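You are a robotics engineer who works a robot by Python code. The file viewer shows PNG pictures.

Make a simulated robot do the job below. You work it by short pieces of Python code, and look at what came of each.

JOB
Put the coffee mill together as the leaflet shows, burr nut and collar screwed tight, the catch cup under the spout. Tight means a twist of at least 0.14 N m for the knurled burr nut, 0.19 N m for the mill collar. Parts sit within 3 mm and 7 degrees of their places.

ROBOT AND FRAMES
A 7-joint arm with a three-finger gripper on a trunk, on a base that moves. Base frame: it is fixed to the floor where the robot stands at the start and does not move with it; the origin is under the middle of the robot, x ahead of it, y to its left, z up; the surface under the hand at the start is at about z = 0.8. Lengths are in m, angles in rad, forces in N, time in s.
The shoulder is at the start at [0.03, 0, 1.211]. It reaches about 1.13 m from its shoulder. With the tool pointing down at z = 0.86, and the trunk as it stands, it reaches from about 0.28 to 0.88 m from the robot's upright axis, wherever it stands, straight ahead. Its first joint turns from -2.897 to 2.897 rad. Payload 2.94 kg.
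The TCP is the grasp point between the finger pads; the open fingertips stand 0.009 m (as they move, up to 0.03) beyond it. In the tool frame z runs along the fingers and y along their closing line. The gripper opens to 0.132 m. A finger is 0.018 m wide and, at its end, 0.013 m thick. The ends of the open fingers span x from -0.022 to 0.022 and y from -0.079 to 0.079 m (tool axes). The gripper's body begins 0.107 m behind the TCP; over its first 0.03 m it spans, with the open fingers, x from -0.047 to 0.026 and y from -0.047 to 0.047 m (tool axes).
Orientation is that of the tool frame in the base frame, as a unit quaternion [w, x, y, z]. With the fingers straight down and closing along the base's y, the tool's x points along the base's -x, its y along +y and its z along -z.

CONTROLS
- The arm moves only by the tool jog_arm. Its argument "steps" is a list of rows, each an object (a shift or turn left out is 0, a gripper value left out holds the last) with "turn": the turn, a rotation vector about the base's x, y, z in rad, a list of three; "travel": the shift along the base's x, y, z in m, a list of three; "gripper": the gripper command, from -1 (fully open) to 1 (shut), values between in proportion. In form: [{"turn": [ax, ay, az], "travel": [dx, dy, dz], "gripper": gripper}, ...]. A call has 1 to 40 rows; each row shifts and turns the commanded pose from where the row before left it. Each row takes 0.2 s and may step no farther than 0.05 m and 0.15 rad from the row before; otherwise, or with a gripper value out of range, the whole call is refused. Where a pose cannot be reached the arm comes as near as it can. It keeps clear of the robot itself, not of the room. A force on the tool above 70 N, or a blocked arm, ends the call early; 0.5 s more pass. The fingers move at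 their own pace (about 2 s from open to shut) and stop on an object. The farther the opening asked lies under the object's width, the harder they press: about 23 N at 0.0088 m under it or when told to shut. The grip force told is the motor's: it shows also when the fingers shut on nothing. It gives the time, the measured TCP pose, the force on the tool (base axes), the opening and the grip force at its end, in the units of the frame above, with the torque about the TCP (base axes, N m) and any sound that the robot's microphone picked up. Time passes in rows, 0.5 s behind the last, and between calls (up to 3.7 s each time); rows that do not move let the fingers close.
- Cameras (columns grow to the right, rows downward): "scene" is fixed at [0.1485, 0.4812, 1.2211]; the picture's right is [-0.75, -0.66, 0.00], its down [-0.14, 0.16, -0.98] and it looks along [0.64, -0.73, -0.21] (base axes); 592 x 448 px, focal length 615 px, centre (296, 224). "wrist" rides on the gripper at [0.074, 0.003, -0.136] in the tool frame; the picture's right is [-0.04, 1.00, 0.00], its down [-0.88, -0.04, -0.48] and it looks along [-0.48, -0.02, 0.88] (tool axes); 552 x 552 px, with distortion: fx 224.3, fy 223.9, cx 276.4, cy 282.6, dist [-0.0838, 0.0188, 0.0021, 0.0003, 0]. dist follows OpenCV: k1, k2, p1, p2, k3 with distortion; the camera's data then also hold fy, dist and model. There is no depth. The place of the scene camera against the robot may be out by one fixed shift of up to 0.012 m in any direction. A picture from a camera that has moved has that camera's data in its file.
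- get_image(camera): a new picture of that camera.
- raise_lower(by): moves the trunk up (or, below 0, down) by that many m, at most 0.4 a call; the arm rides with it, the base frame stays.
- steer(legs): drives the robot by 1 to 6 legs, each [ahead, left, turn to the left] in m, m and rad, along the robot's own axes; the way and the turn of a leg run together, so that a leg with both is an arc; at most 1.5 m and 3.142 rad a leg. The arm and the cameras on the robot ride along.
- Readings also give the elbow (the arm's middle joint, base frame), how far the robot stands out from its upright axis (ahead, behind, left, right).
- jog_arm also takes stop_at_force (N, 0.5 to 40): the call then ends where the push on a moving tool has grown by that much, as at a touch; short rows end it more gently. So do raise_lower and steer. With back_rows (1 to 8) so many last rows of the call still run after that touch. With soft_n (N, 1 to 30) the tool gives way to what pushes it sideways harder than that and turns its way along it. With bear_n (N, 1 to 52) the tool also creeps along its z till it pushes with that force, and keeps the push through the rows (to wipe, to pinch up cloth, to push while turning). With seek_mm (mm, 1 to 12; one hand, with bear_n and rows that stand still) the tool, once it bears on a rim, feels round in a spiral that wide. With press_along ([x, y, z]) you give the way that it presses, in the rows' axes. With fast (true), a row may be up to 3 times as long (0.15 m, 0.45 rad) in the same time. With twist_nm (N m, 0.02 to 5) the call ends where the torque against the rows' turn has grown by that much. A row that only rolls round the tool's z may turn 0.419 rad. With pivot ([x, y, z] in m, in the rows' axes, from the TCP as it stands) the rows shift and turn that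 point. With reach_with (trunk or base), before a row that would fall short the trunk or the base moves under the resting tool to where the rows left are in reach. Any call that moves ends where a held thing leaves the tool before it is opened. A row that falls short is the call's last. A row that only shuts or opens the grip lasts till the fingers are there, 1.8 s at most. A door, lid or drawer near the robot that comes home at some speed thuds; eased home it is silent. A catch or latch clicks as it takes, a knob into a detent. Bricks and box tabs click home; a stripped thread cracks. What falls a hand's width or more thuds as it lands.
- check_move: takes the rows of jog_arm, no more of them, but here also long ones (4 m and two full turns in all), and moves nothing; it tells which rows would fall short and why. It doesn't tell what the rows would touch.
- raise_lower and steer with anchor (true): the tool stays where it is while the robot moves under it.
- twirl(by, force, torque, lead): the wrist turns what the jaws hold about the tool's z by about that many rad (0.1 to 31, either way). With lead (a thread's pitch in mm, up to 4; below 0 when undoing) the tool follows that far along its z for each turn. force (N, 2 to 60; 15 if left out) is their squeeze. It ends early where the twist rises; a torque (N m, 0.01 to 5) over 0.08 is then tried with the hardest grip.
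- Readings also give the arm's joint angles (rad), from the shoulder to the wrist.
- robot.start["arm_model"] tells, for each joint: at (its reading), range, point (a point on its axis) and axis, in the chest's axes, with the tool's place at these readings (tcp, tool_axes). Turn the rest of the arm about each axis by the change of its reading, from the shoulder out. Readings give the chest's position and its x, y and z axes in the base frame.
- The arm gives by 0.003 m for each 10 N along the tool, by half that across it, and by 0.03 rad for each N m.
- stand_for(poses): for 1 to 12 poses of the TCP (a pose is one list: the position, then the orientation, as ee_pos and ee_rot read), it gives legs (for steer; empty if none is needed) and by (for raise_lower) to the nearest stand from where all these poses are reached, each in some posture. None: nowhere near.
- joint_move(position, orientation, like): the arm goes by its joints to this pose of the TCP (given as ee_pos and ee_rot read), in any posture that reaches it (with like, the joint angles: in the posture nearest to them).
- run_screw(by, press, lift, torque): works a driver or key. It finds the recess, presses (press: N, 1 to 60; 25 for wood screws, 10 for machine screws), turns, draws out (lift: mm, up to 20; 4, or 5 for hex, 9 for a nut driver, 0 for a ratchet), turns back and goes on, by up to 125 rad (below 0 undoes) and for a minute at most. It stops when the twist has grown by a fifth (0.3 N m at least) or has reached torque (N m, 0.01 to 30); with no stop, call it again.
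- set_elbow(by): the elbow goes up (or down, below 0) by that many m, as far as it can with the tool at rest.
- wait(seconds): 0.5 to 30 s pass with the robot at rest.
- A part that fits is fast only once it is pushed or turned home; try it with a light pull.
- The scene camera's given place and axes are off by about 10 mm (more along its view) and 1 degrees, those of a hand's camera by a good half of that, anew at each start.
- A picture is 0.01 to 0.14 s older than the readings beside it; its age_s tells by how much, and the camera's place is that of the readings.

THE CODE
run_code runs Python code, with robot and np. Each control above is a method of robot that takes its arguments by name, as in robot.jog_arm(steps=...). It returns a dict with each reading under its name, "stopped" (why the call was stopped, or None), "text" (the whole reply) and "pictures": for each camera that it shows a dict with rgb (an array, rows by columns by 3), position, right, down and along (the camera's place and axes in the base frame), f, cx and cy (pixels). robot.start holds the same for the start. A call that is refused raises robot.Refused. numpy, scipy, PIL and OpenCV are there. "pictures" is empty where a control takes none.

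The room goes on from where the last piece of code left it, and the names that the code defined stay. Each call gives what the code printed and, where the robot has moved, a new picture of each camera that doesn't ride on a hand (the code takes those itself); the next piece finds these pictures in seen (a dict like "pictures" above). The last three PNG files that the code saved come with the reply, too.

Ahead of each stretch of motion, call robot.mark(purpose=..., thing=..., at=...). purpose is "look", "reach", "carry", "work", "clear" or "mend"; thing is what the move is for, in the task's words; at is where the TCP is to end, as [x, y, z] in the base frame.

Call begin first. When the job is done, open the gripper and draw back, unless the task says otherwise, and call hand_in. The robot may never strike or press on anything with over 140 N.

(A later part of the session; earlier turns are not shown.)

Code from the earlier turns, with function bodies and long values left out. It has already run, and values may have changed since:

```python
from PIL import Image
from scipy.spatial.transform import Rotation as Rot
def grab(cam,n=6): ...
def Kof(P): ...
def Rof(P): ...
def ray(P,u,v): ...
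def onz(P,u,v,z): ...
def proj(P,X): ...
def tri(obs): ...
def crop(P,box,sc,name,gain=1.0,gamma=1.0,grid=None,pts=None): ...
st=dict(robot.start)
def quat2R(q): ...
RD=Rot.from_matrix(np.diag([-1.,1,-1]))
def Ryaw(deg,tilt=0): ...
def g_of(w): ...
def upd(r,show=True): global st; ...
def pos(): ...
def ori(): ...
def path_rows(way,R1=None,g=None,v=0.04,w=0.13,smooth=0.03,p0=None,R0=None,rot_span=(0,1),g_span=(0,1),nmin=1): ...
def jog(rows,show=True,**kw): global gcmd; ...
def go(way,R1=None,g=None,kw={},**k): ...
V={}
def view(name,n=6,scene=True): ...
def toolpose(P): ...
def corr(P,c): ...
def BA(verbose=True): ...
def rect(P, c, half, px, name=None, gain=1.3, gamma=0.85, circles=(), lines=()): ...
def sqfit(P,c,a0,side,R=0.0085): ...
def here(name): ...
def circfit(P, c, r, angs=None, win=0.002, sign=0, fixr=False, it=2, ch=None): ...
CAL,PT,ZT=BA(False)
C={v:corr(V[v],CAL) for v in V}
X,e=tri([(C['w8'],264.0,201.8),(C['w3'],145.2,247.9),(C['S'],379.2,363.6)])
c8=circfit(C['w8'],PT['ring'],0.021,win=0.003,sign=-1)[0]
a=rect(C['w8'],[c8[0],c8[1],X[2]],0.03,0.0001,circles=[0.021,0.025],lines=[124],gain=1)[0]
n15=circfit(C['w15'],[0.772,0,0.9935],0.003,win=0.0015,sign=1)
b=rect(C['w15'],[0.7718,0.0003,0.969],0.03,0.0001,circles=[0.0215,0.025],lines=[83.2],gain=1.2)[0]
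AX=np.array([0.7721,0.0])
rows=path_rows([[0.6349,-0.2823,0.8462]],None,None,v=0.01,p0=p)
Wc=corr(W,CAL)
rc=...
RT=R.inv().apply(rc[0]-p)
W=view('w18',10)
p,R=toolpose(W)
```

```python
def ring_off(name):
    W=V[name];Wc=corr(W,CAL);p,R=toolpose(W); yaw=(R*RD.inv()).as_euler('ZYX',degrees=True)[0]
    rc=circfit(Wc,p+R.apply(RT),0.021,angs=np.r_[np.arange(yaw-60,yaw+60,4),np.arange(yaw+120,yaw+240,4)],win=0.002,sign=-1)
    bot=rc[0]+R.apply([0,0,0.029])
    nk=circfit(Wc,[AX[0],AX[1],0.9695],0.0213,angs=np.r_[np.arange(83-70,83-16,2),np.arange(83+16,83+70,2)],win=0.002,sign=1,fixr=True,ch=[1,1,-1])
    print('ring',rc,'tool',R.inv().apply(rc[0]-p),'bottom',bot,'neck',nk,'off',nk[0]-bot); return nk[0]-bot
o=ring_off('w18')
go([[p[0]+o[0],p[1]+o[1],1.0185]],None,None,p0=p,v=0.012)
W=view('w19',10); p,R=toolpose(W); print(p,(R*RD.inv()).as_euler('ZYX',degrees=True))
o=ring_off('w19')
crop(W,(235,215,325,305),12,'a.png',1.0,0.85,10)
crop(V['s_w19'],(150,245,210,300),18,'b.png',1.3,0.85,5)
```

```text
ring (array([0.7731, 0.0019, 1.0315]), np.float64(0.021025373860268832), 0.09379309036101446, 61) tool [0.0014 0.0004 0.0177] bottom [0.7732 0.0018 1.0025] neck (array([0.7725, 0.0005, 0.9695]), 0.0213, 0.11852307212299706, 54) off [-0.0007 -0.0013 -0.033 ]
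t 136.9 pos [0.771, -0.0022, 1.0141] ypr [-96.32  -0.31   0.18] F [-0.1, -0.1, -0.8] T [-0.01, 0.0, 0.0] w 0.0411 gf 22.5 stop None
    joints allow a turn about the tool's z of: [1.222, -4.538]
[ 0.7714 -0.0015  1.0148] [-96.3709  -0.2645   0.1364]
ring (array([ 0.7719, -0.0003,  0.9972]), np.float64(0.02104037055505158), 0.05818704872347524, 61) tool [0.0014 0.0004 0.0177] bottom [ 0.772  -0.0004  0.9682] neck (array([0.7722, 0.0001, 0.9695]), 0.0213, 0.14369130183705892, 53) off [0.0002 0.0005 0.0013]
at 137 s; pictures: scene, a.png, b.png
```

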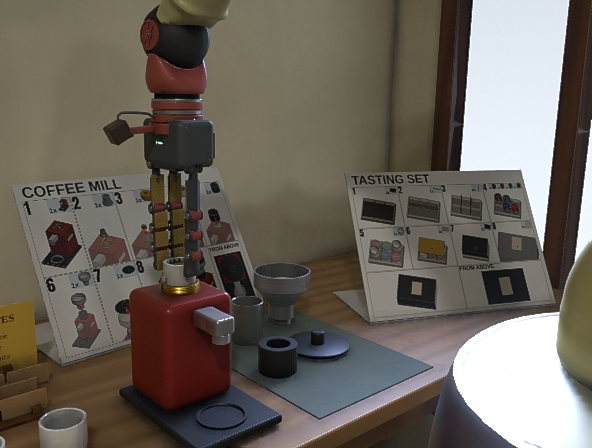

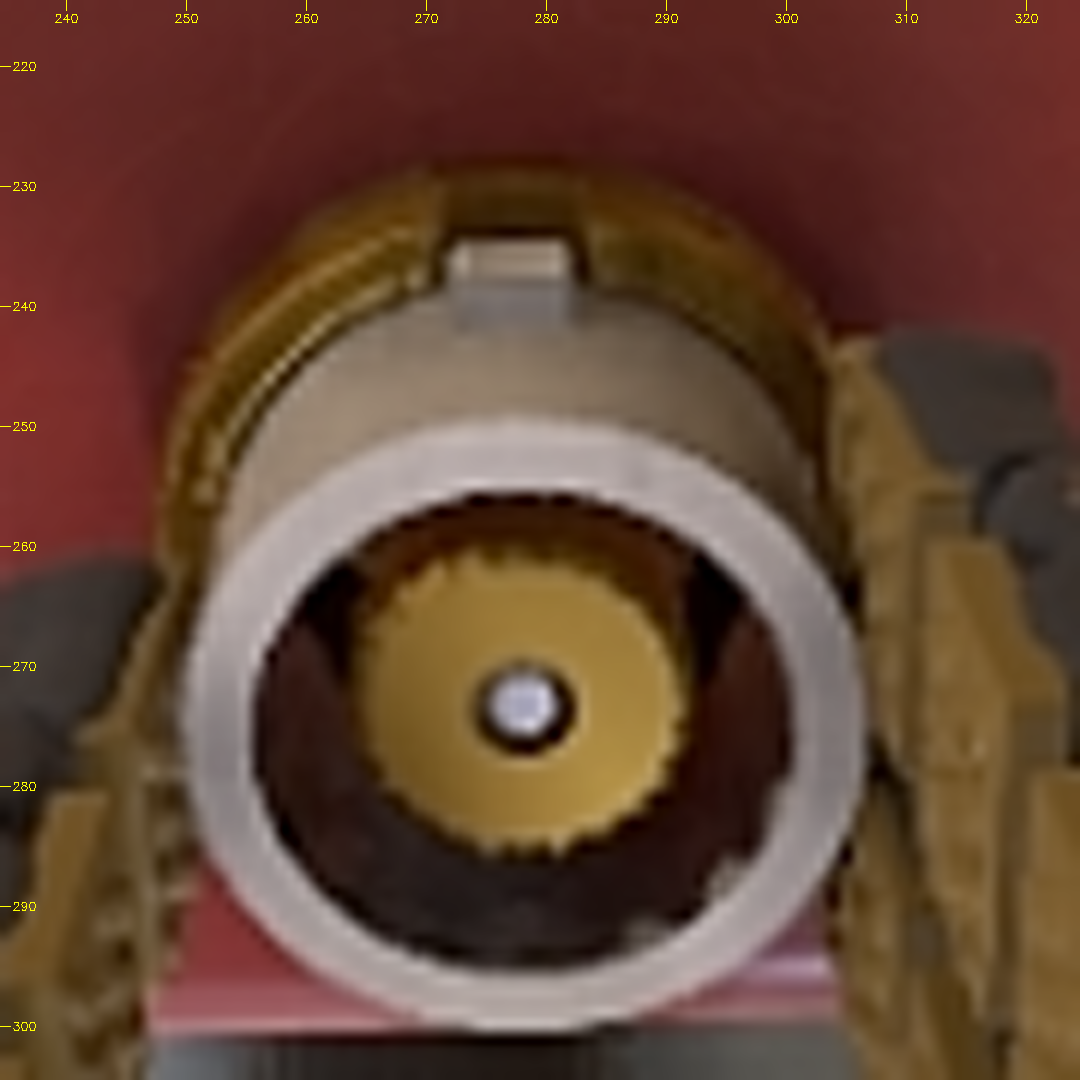

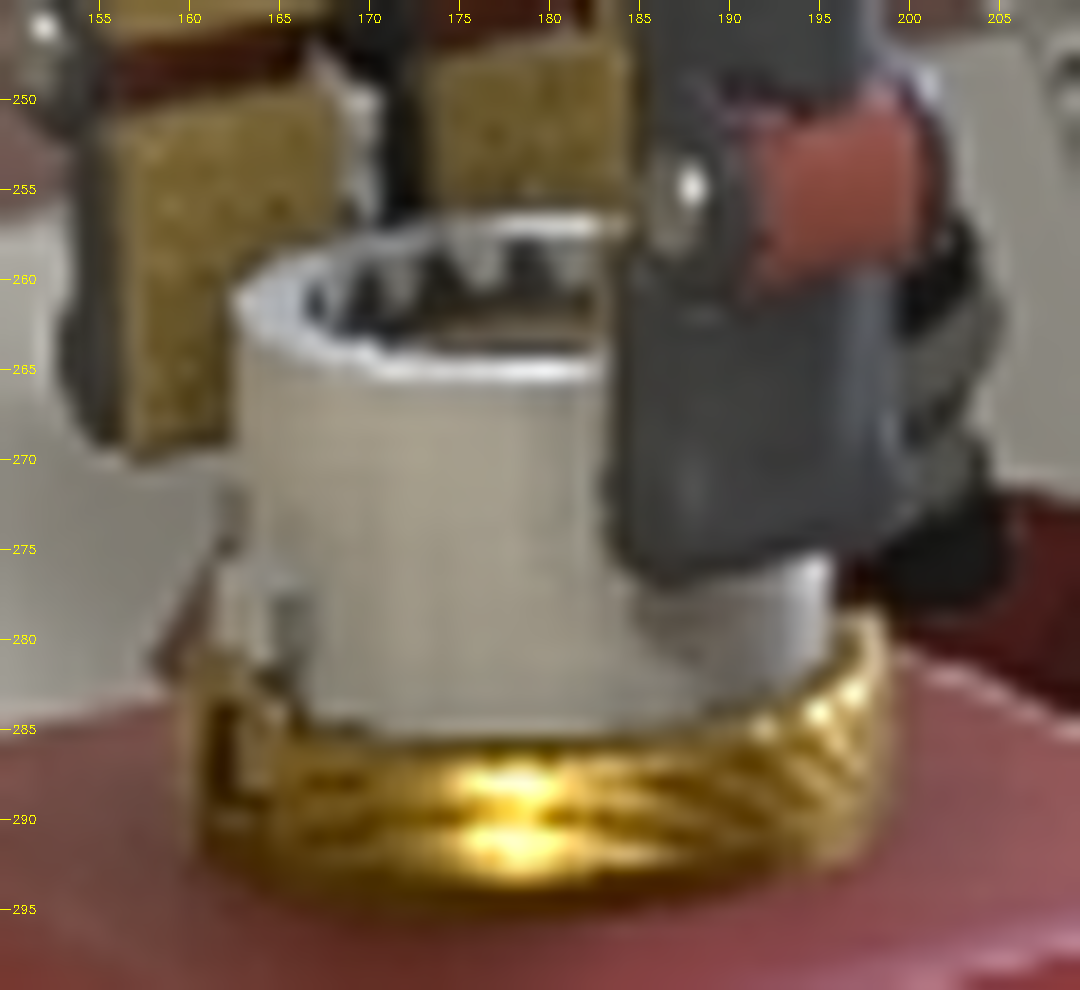

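```python
jog([{'travel':[0.0001,0.0003,-0.001]}]+[{'travel':[0,0,-0.002]}]*8,stop_at_force=5)
W=view('w20',10); p,R=toolpose(W); print(p,(R*RD.inv()).as_euler('ZYX',degrees=True))
o=ring_off('w20')
crop(W,(235,215,325,305),12,'a.png',1.0,0.85,10)
crop(V['s_w20'],(150,245,210,300),18,'b.png',1.3,0.85,5)
```

```text
t 139.3 pos [0.7715, -0.0004, 1.0046] ypr [-96.49  -0.24   0.09] F [-2.5, -0.9, 0.0] T [0.0, 0.09, -0.03] w 0.0411 gf 22.8 stop stopped in row 9: the force on the tool changed by as much as was asked; the commanded pose now lies on the row's line, as far along as the tool got
    joints allow a turn about the tool's z of: [1.222, -4.538] | stopped in row 9: the force on the tool changed by as much as was asked; the commanded pose now lies on the row's line, as far along as the tool got
[ 0.7714 -0.0008  1.0039] [-96.3919  -0.2852   0.0617]
ring (array([0.772 , 0.0004, 0.9863]), np.float64(0.021023762593866607), 0.05734770354461283, 60) tool [0.0014 0.0004 0.0177] bottom [0.772  0.0003 0.9573] neck (array([0.7738, 0.0011, 0.9695]), 0.0213, 0.4907642063038651, 50) off [0.0018 0.0008 0.0122]
at 139 s; pictures: scene, a.png, b.png
```

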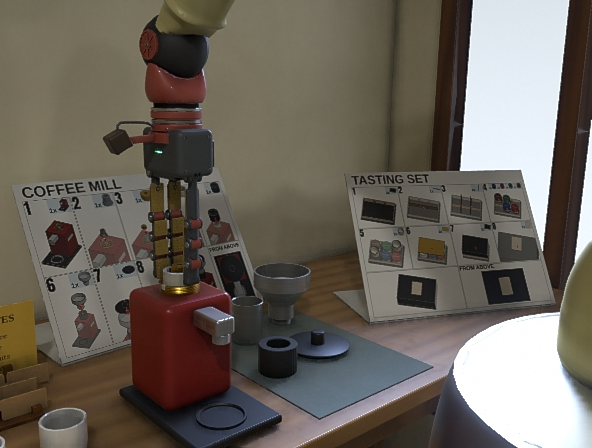

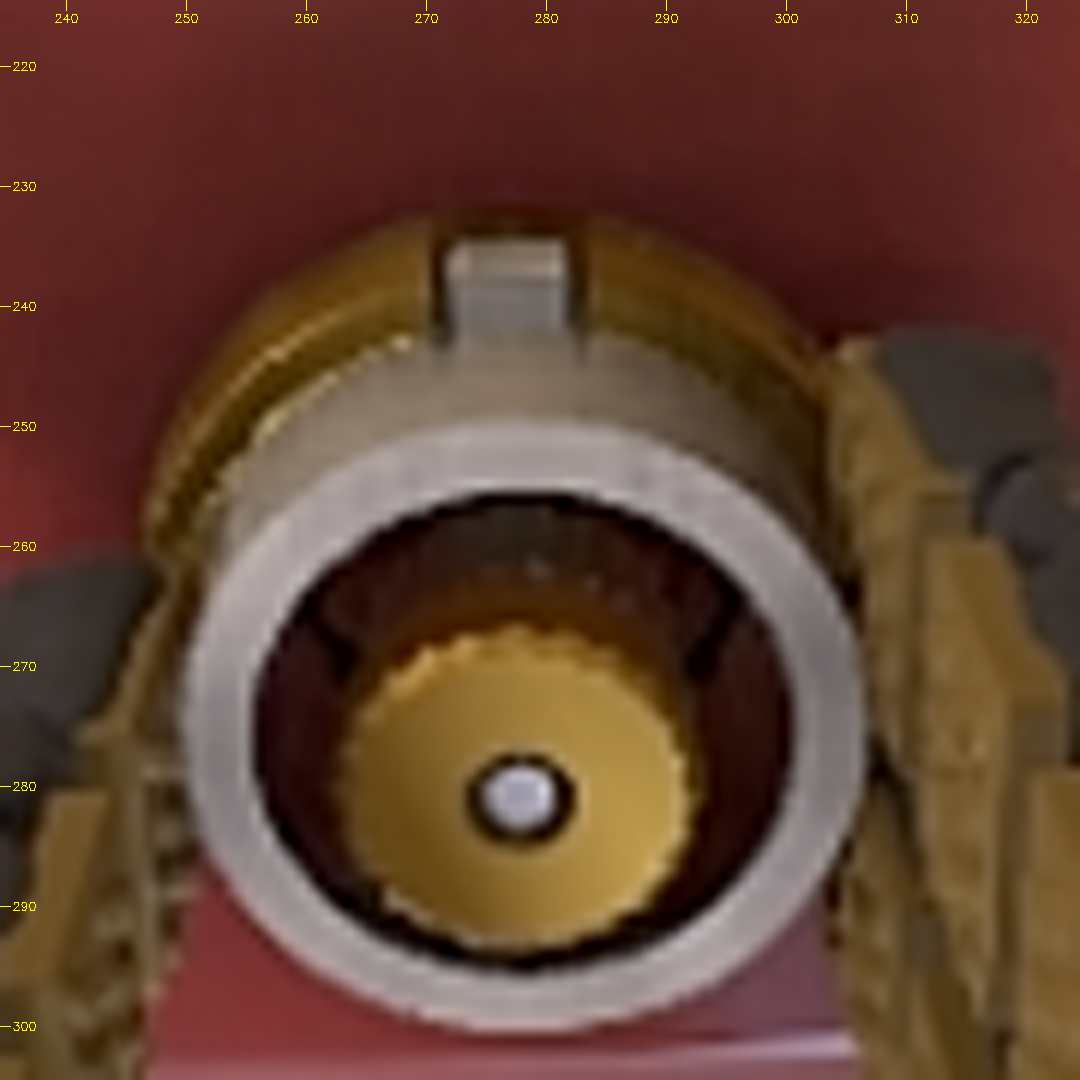

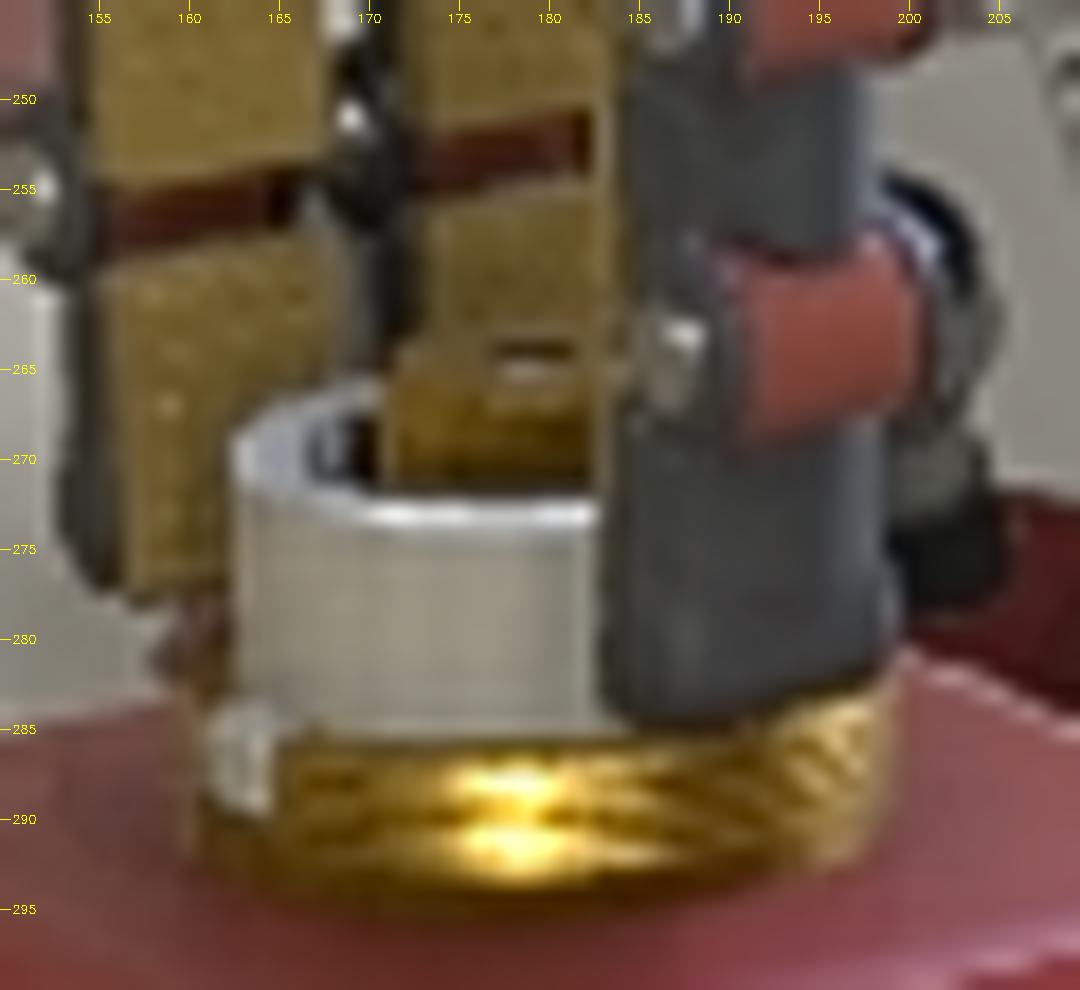

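```python
C3=corr(V['w3'],CAL)
for u,v in [(528,499.5),(533,505.3),(538,511),(542.7,517)]:
    d=ray(C3,u,v); o=C3['position'].copy(); q=o[:2]-AX; a=d[:2]@d[:2]; b=2*q@d[:2]; c=q@q-0.0252**2; D=b*b-4*a*c
    t=(-b-np.sqrt(max(D,0)))/2/a; print(o+t*d,D>0)
for v in ('w2','w3','w5','w10'):
    print(v,circfit(corr(V[v],CAL),PT['collar'],0.0185,win=0.003,sign=1),circfit(corr(V[v],CAL),PT['collar'],0.0295,win=0.003,sign=0))
robot.mark(purpose='clear',thing='ring burr',at=[0.772,0.0,1.06])
jog([{'gripper':g_of(0.058)}],show=False)
robot.mark(purpose='reach',thing='mill collar',at=[0.7374,-0.1569,0.853])
go([[0.7714,-0.0008,1.07],[0.74,-0.15,1.05],[0.7374,-0.1569,0.96],[0.7374,-0.1569,0.885]],Ryaw(20),g_of(0.08),smooth=0.04,rot_span=(0.13,0.9),g_span=(0.1,1),p0=p,R0=R)
W=view('w21',10); p,R=toolpose(W); print(p,(R*RD.inv()).as_euler('ZYX',degrees=True))
Wc=corr(W,CAL)
print(circfit(Wc,PT['collar'],0.0185,win=0.003,sign=1),circfit(Wc,PT['collar'],0.0295,win=0.003,sign=0))
crop(W,(0,0,552,552),2,'a.png',1.2,0.85,50)
crop(V['s_w21'],(145,245,215,305),14,'b.png',1.3,0.85,10)
rect(Wc,PT['collar'],0.04,0.0001,'c.png',circles=[0.0185,0.0295],gain=1.5);
```

```text
[ 0.7592 -0.0216  0.9623] True
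[ 0.759  -0.0215  0.9644] True
[ 0.7588 -0.0214  0.9664] True
[ 0.7589 -0.0215  0.9683] True
w2 (array([ 0.7386, -0.1569,  0.8449]), np.float64(0.01813193192376372), 0.20599493055468976, 72) (array([ 0.7388, -0.1564,  0.8449]), np.float64(0.029654558503163325), 0.32050864474674867, 72)
w3 (array([ 0.7368, -0.1577,  0.8449]), np.float64(0.018194244298381596), 0.16616209999881626, 72) (array([ 0.737 , -0.1577,  0.8449]), np.float64(0.02963068608388929), 0.16851175850337796, 72)
w5 (array([ 0.7375, -0.1568,  0.8449]), np.float64(0.018376544926127534), 0.2577132047972288, 72) (array([ 0.738 , -0.1565,  0.8449]), np.float64(0.029573248961234803), 0.2873004194022819, 72)
w10 (array([ 0.7385, -0.1556,  0.8449]), np.float64(0.018295083842395712), 0.1899249494712585, 72) (array([ 0.7382, -0.156 ,  0.8449]), np.float64(0.02936685409250378), 0.32660791635479214, 72)
t 145.3 pos [0.7389, -0.1572, 0.8852] ypr [19.92  0.43  0.19] F [0.4, -0.3, -0.3] T [0.03, 0.01, 0.04] w 0.0804 gf 0.1 stop None
    joints allow a turn about the tool's z of: [3.491, -2.269]
[ 0.738  -0.1564  0.885 ] [19.927   0.4071  0.2221]
(array([ 0.7375, -0.1569,  0.8449]), np.float64(0.018265271110554347), 0.14739587891832073, 72) (array([ 0.7374, -0.1569,  0.8449]), np.float64(0.029673842999578925), 0.13700357828635035, 72)
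at 145 s; pictures: scene, a.png, b.png, c.png
```

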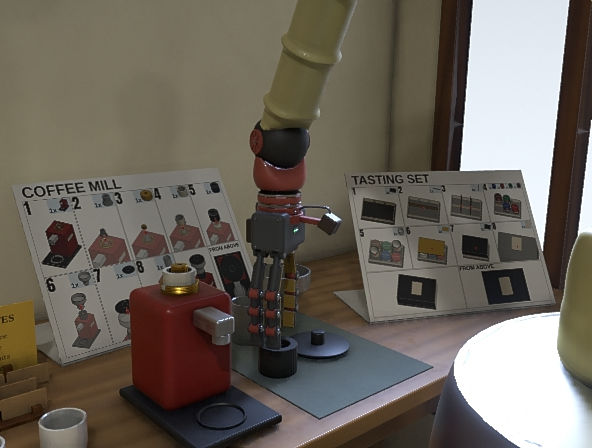

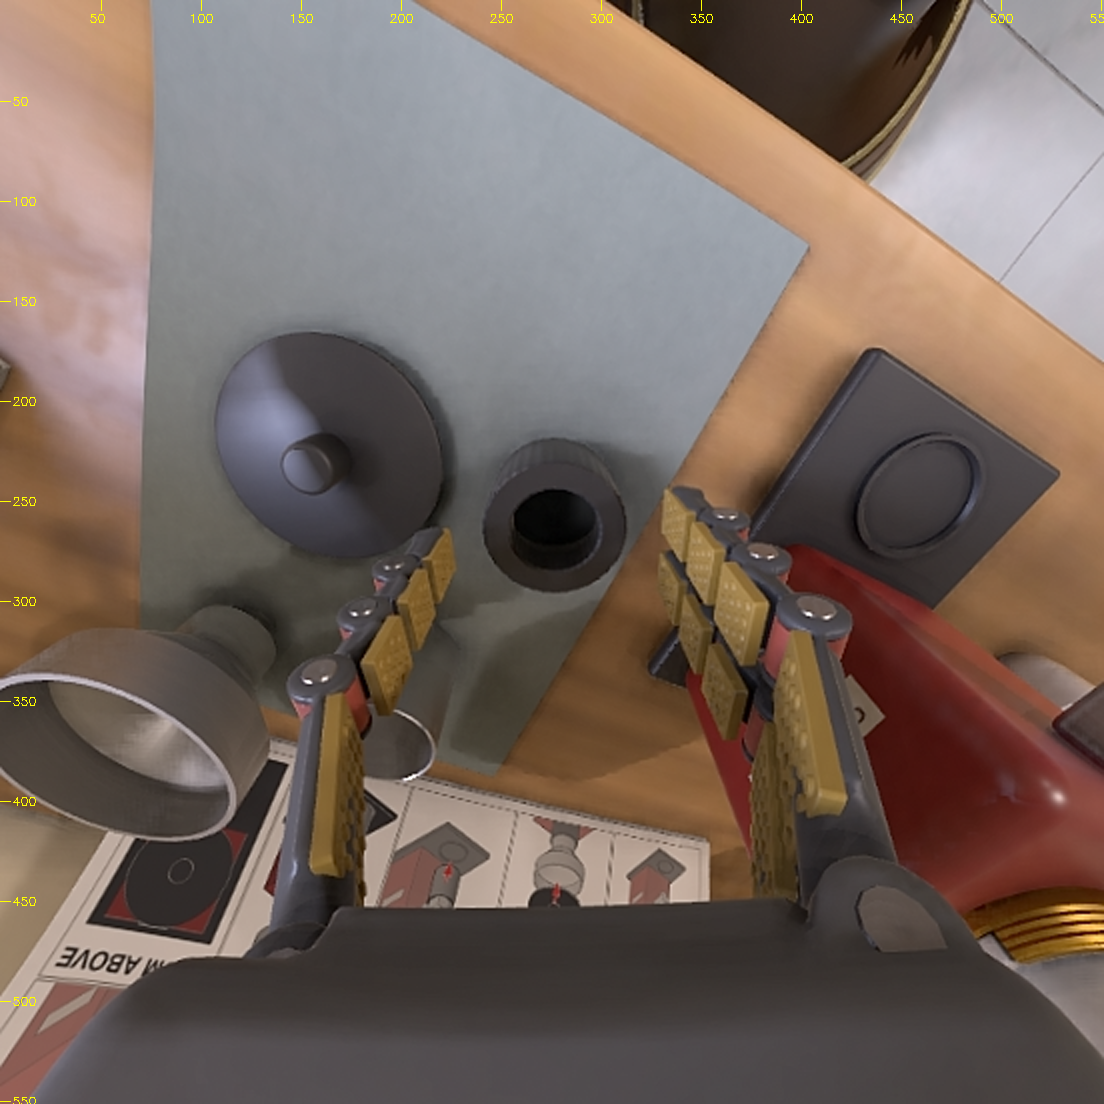

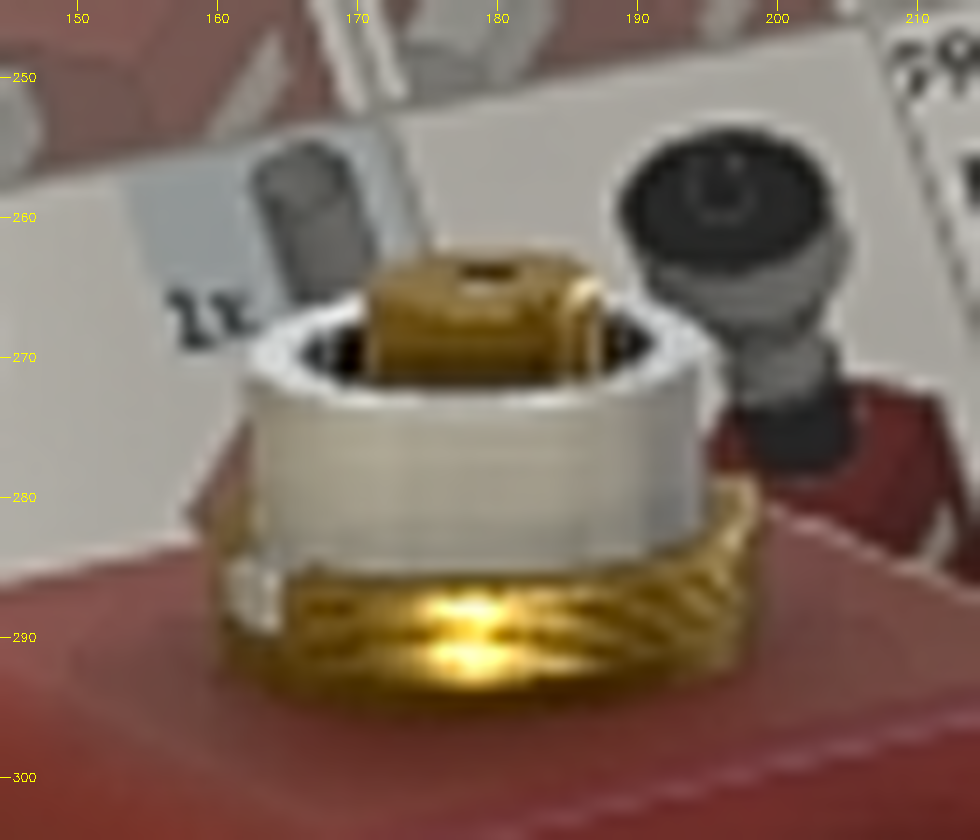

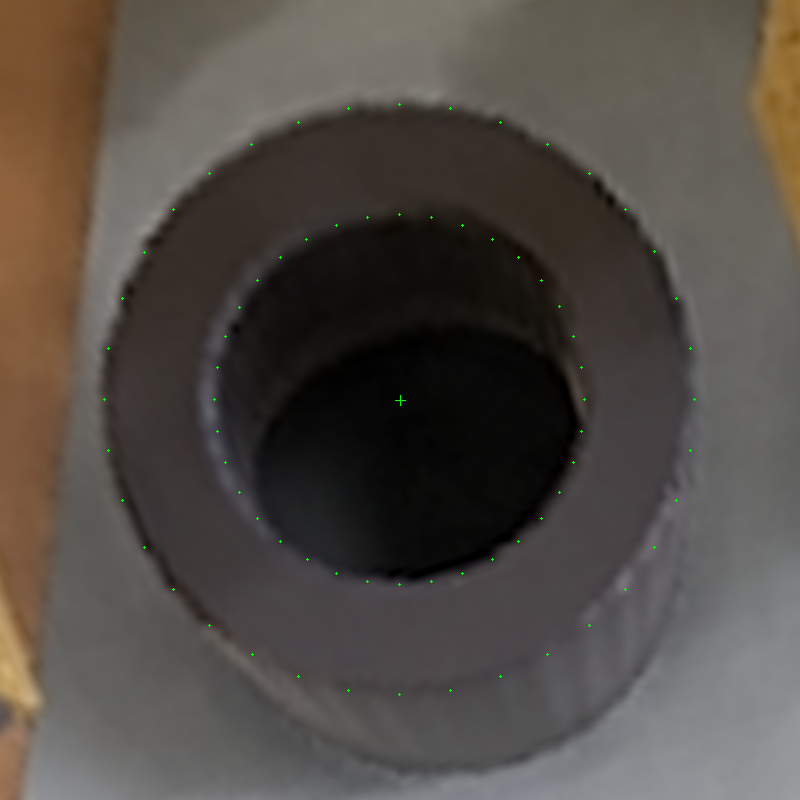

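```python
go([[0.7374,-0.1569,0.853]],Rot.from_rotvec((Ryaw(20)*R.inv()).as_rotvec()*0.5)*R,None,v=0.012,p0=p,R0=R)
W=view('w22',8,scene=False); p,R=toolpose(W); Wc=corr(W,CAL)
f=circfit(Wc,PT['collar'],0.0183,win=0.003,sign=1); print(p,f,R.inv().apply(f[0]-p))
```

```text
t 147.1 pos [0.7378, -0.157, 0.8523] ypr [19.81  0.43  0.19] F [-0.1, -0.2, -0.3] T [-0.04, -0.01, -0.01] w 0.0804 gf 0.0 stop None
    joints allow a turn about the tool's z of: [3.491, -2.269]
[ 0.7375 -0.1567  0.8531] (array([ 0.7377, -0.1573,  0.8449]), np.float64(0.01825802235980782), 0.15238203534846484, 72) [-0.     -0.0007  0.0081]
at 147 s; pictures: scene
```

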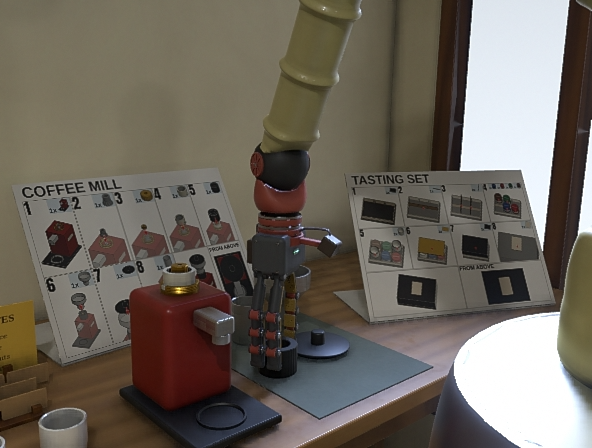

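```python
jog([{'gripper':g_of(0.046)}])
W=view('w23',8,scene=False); p,R=toolpose(W); Wc=corr(W,CAL)
f=circfit(Wc,PT['collar'],0.0183,win=0.003,sign=1); CLT=R.inv().apply(f[0]-p); print(p,f,CLT)
assert 0.054<st['gripper_width']<0.062
robot.mark(purpose='carry',thing='mill collar',at=[0.772,0.0,1.018])
go([[0.738,-0.156,1.06],[0.765,-0.03,1.09],[0.772,0.0,1.085],[0.772,0.0,1.053]],Ryaw(142),None,smooth=0.05,rot_span=(0.05,0.95),p0=p,R0=R)
W=view('w24',10); p,R=toolpose(W); print(p,(R*RD.inv()).as_euler('ZYX',degrees=True))
crop(W,(215,205,345,335),9,'a.png',1.2,0.85,10)
crop(V['s_w24'],(140,205,220,305),11,'b.png',1.3,0.85,10)
```

```text
t 148.3 pos [0.7374, -0.1573, 0.8528] ypr [19.81  0.01  0.58] F [-0.8, 0.1, 0.6] T [0.01, 0.0, 0.02] w 0.0592 gf 22.7 stop None
    mean force: [-0.06, -0.06, -0.21] | joints allow a turn about the tool's z of: [3.491, -2.269]
[ 0.7371 -0.1575  0.8531] (array([ 0.7371, -0.1571,  0.8449]), np.float64(0.018218022218335895), 0.11150307911546875, 72) [-0.0002  0.0003  0.0081]
t 153.6 pos [0.772, -0.0008, 1.0527] ypr [141.83   0.03  -0.25] F [-0.3, 0.4, -0.4] T [-0.03, 0.01, -0.03] w 0.0592 gf 23.3 stop None
    joints allow a turn about the tool's z of: [5.411, -0.524]
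[ 0.7718 -0.0013  1.0526] [141.8992   0.0374  -0.2466]
at 154 s; pictures: scene, a.png, b.png
```

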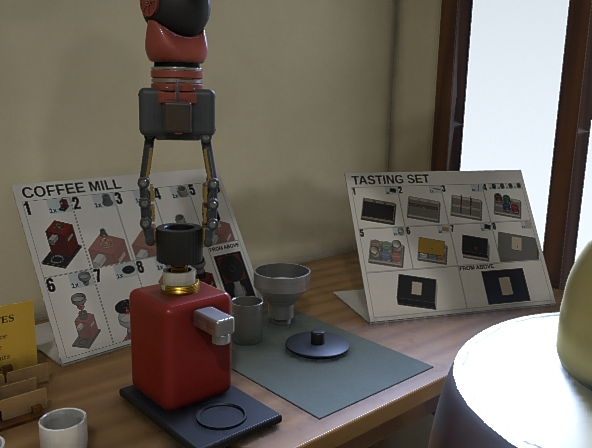

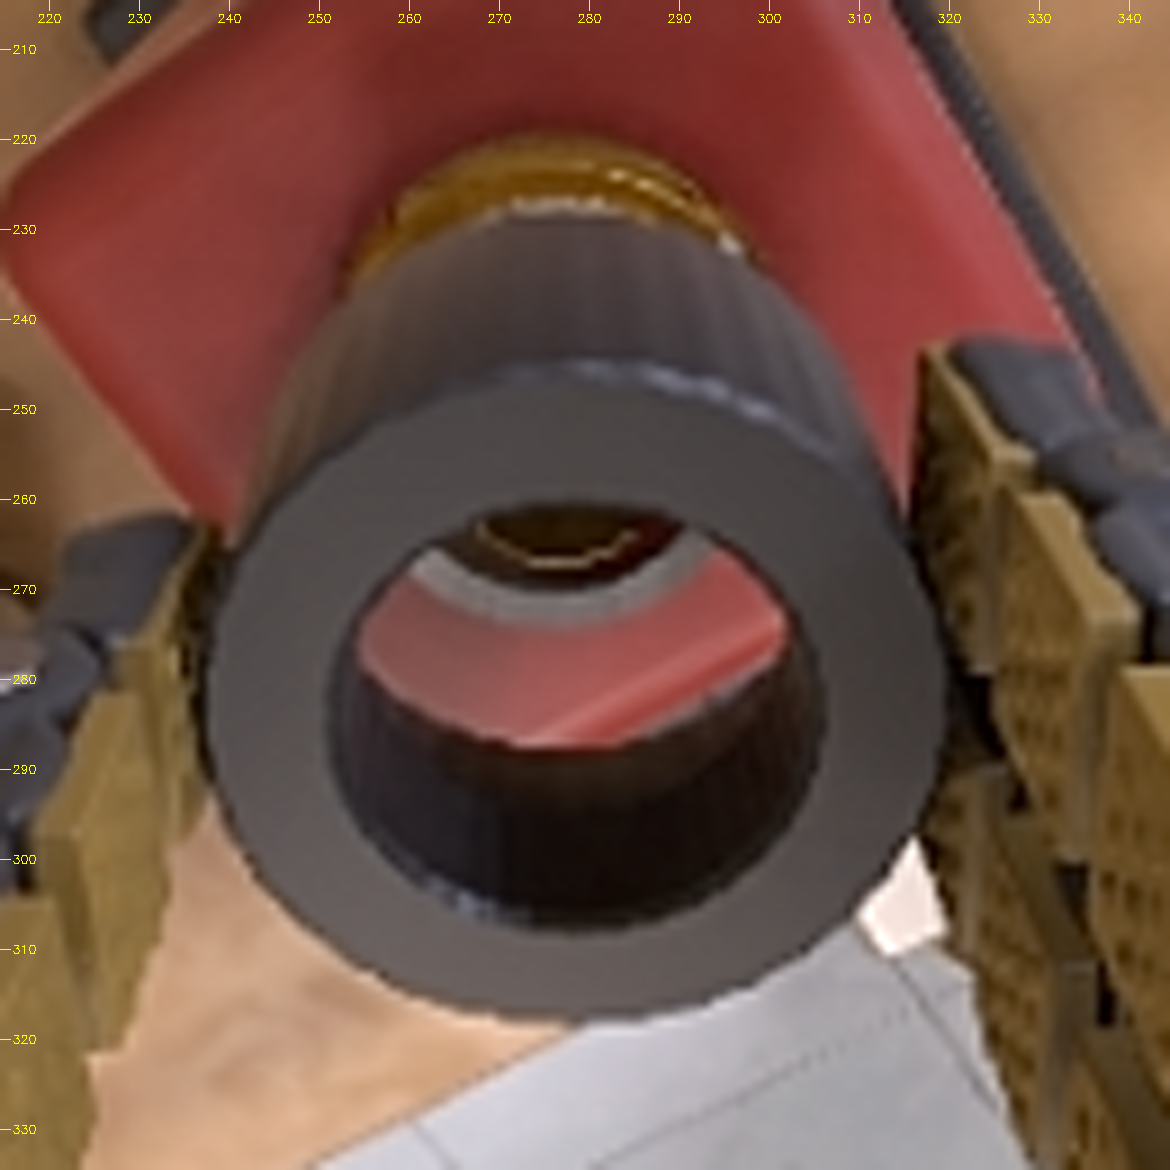

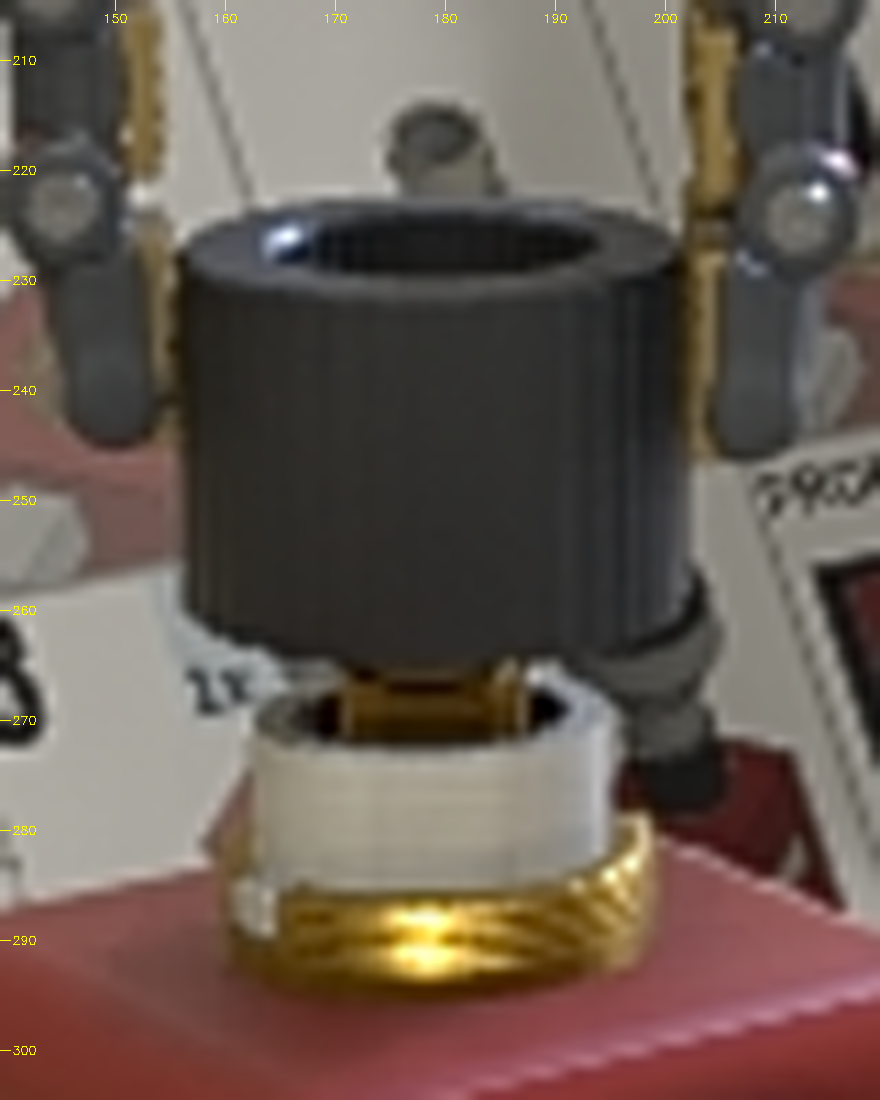

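```python
def collar_off(name,span=35):
    W=V[name];Wc=corr(W,CAL);p,R=toolpose(W); yaw=(R*RD.inv()).as_euler('ZYX',degrees=True)[0]
    rc=circfit(Wc,p+R.apply(CLT),0.0183,win=0.002,sign=0)
    bot=rc[0]+R.apply([0,0,0.045])
    rg=circfit(Wc,[AX[0],AX[1],0.9863],0.021,angs=np.arange(yaw-span,yaw+span,2),win=0.002,sign=1,fixr=True,ch=[1,-1,-1])
    print('collar',rc,'tool',R.inv().apply(rc[0]-p),'bottom',bot,'ring',rg,'off',rg[0]-bot); return rg[0]-bot
o=collar_off('w24')
go([[p[0]+0.0003,p[1]+0.0014,1.027]],None,None,p0=p,v=0.01)
W=view('w25',10); p,R=toolpose(W); print(p,(R*RD.inv()).as_euler('ZYX',degrees=True))
Wc=corr(W,CAL); print('collar',p+R.apply(CLT+[0,0,0.045]))
print('nut',circfit(Wc,[AX[0],AX[1],0.9935],0.0033,win=0.002,sign=0))
crop(W,(225,215,335,325),10,'a.png',1.5,0.75,10,pts=proj(Wc,[[AX[0],AX[1],0.9935]]))
crop(V['s_w25'],(145,235,215,305),14,'b.png',1.3,0.85,5)
```

```text
collar (array([ 0.7708, -0.0008,  1.0445]), np.float64(0.01928782931220343), 0.2008365971832653, 72) tool [-0.0011  0.0003  0.0081] bottom [ 0.7709 -0.0007  0.9995] ring (array([ 0.7728, -0.0003,  0.9863]), 0.021, 0.21074788467604932, 35) off [ 0.0019  0.0004 -0.0132]
t 154.8 pos [0.7731, 0.0004, 1.027] ypr [141.83   0.03  -0.25] F [0.2, 0.0, -0.9] T [-0.01, 0.0, 0.0] w 0.0592 gf 22.5 stop None
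    joints allow a turn about the tool's z of: [5.411, -0.524]
[0.7733 0.001  1.0269] [141.8676   0.026   -0.2802]
collar [0.7732 0.0011 0.9738]
nut (array([ 0.7732, -0.0003,  0.9935]), np.float64(0.0019961187074700594), 0.07568977315098258, 72)
at 155 s; pictures: scene, a.png, b.png
```

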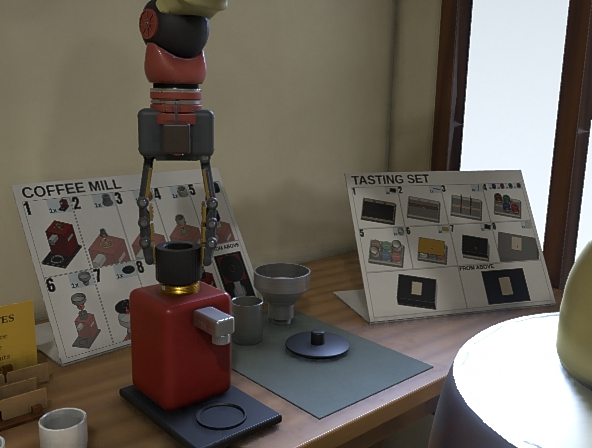

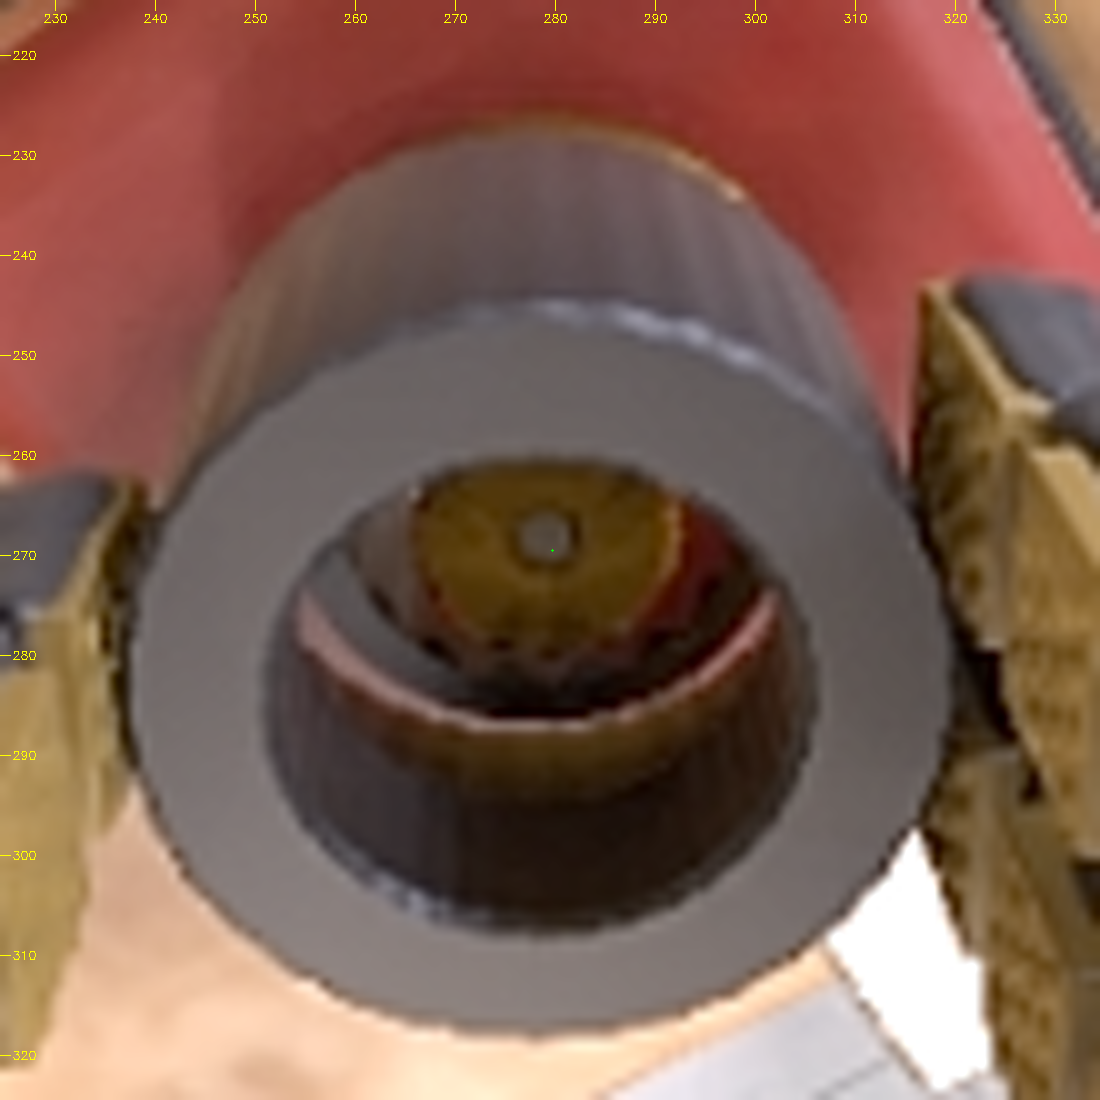

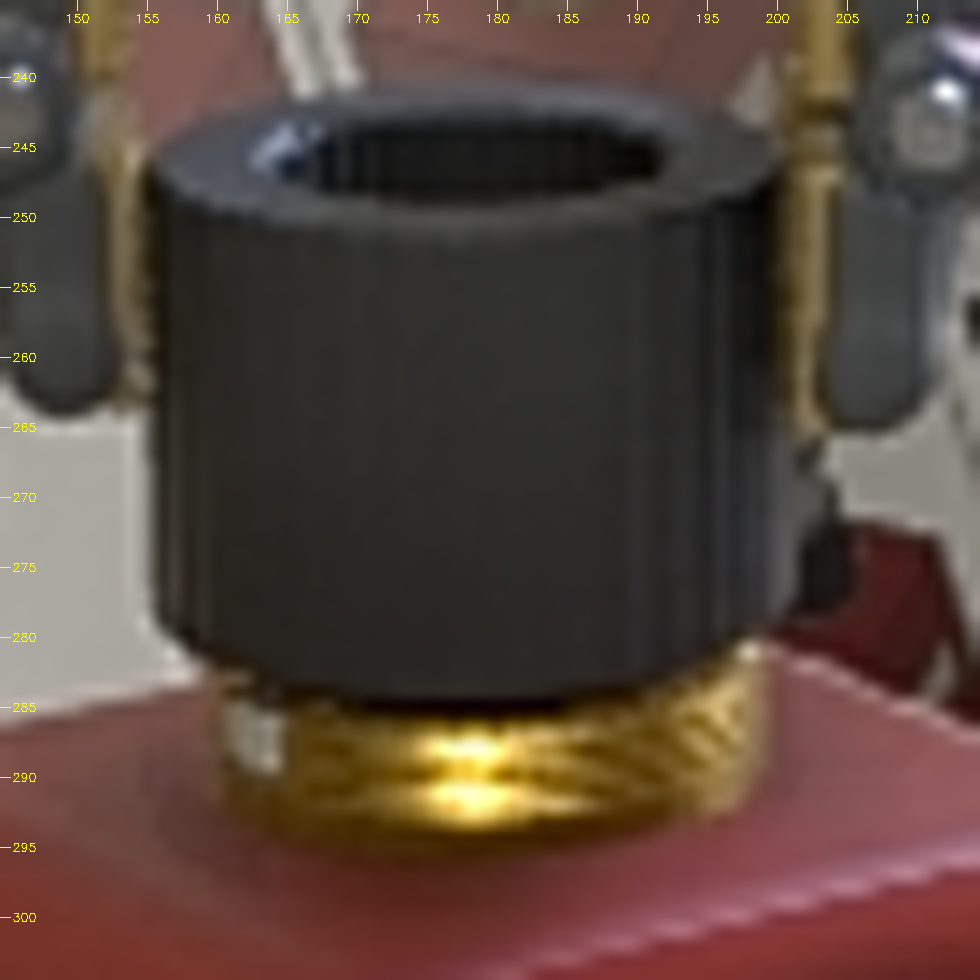

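```python
jog([{'travel':[-0.0005,-0.0007,-0.0005]}]+[{'travel':[0,0,-0.0015]}]*10,stop_at_force=4)
W=view('w26',10); p,R=toolpose(W); print(p,(R*RD.inv()).as_euler('ZYX',degrees=True))
Wc=corr(W,CAL); print('collar',p+R.apply(CLT+[0,0,0.045]))
print('nut',circfit(Wc,[AX[0],AX[1],0.9915],0.002,win=0.0015,sign=-1))
crop(W,(225,215,335,325),10,'a.png',1.5,0.75,10,pts=proj(Wc,[[AX[0],AX[1],0.9935]]))
crop(V['s_w26'],(145,235,215,305),14,'b.png',1.3,0.85,5)
```

```text
t 156.8 pos [0.7718, 0.0003, 1.0186] ypr [141.93   0.14  -0.29] F [2.6, -1.4, -1.8] T [-0.03, -0.01, -0.01] w 0.0592 gf 22.6 stop stopped in row 8: the force on the tool changed by as much as was asked; the commanded pose now lies on the row's line, as far along as the tool got
    joints allow a turn about the tool's z of: [5.411, -0.524] | stopped in row 8: the force on the tool changed by as much as was asked; the commanded pose now lies on the row's line, as far along as the tool got
[0.7718 0.0001 1.0195] [141.9971   0.0658  -0.2971]
collar [0.7717 0.0001 0.9664]
nut (array([0.7708, 0.0006, 0.9915]), np.float64(0.0019156231752435436), 0.05148642836444839, 72)
at 157 s; pictures: scene, a.png, b.png
```

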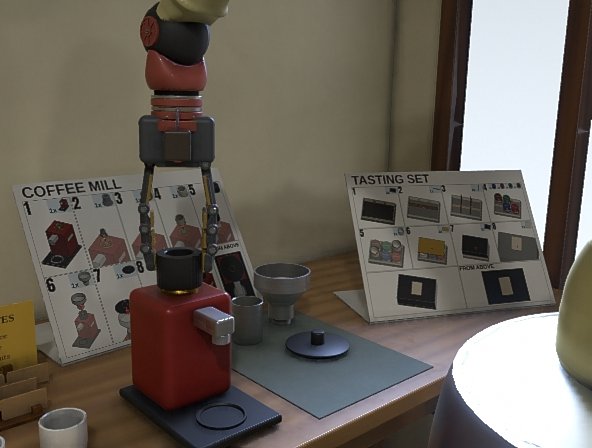

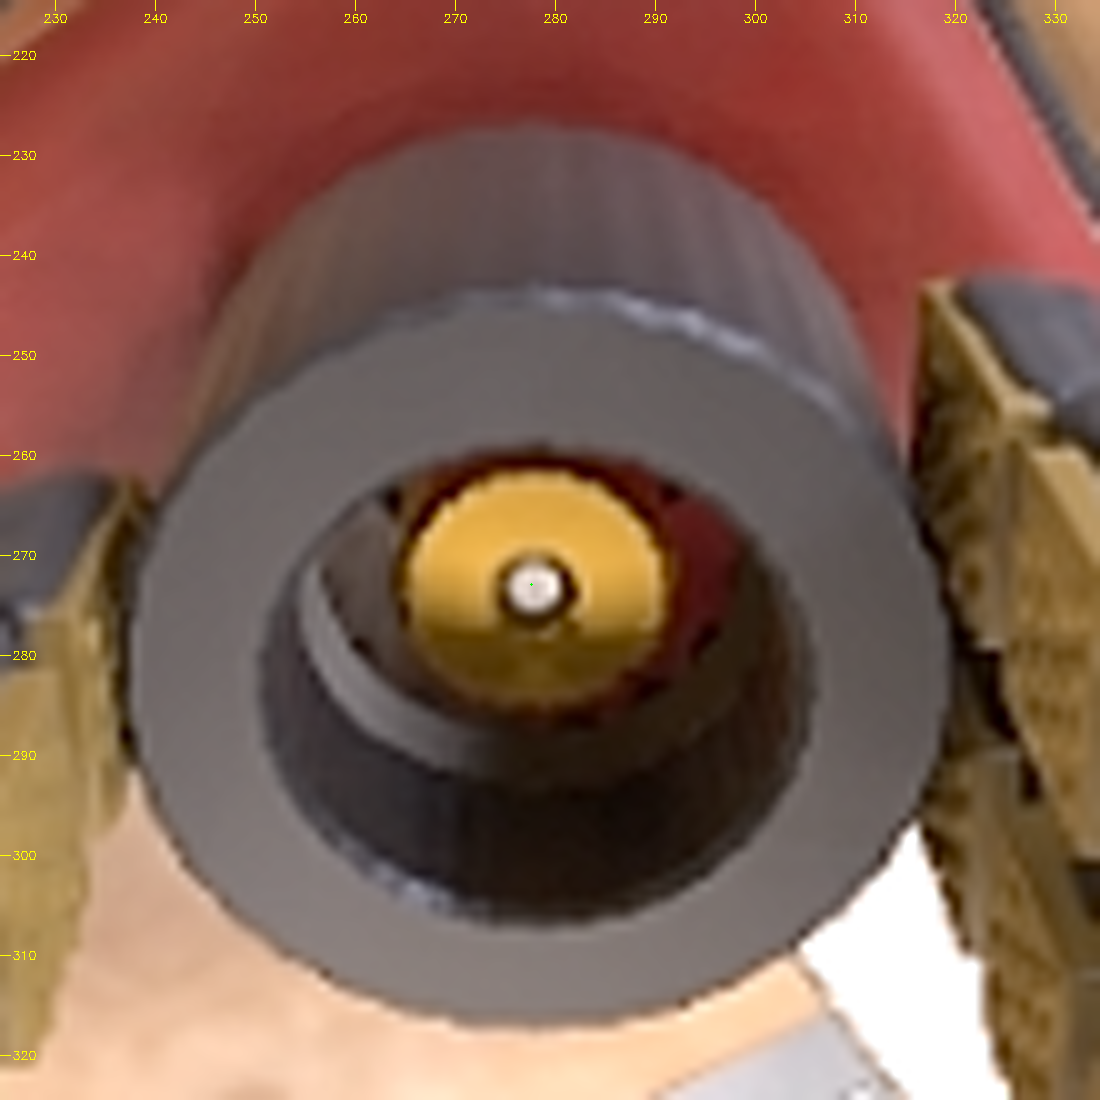

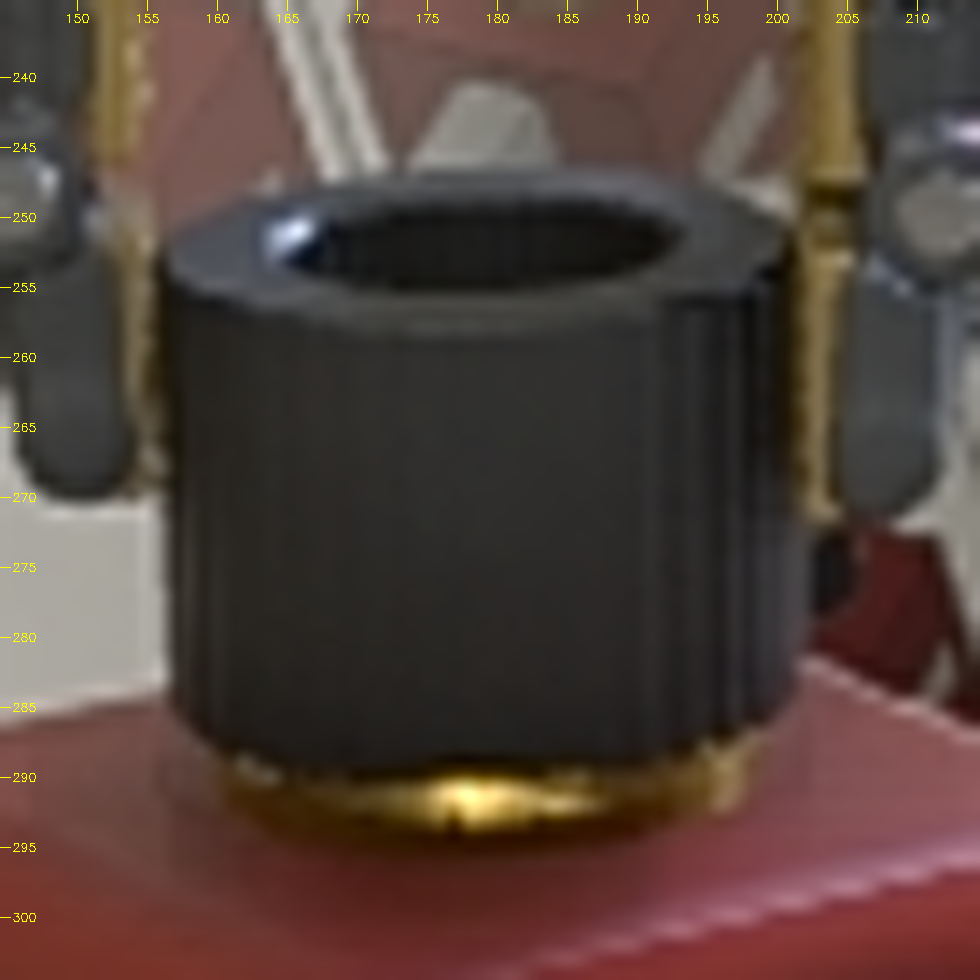

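```python
robot.mark(purpose='work',thing='mill collar',at=[0.772,0.0,1.012])
r=jog([{'turn':[0,0,-0.14],'travel':[0.0003,-0.0002,0]}]+[{'turn':[0,0,-0.39]}]*13,bear_n=4,twist_nm=0.15)
W=view('w27',10); p,R=toolpose(W); print(p,(R*RD.inv()).as_euler('ZYX',degrees=True))
crop(W,(225,215,335,325),10,'a.png',1.5,0.75,10)
crop(V['s_w27'],(145,235,215,305),14,'b.png',1.3,0.85,5)
```

```text
t 160.8 pos [0.7715, -0.0006, 1.0166] ypr [-156.82   -0.13   -0.49] F [-2.4, -0.7, 4.7] T [0.02, 0.02, 0.01] w 0.0592 gf 23.2 stop None
    joints allow a turn about the tool's z of: [0.175, -5.585]
[ 0.7719 -0.0003  1.0169] [-156.7121   -0.1568   -0.54  ]
at 161 s; pictures: scene, a.png, b.png
```

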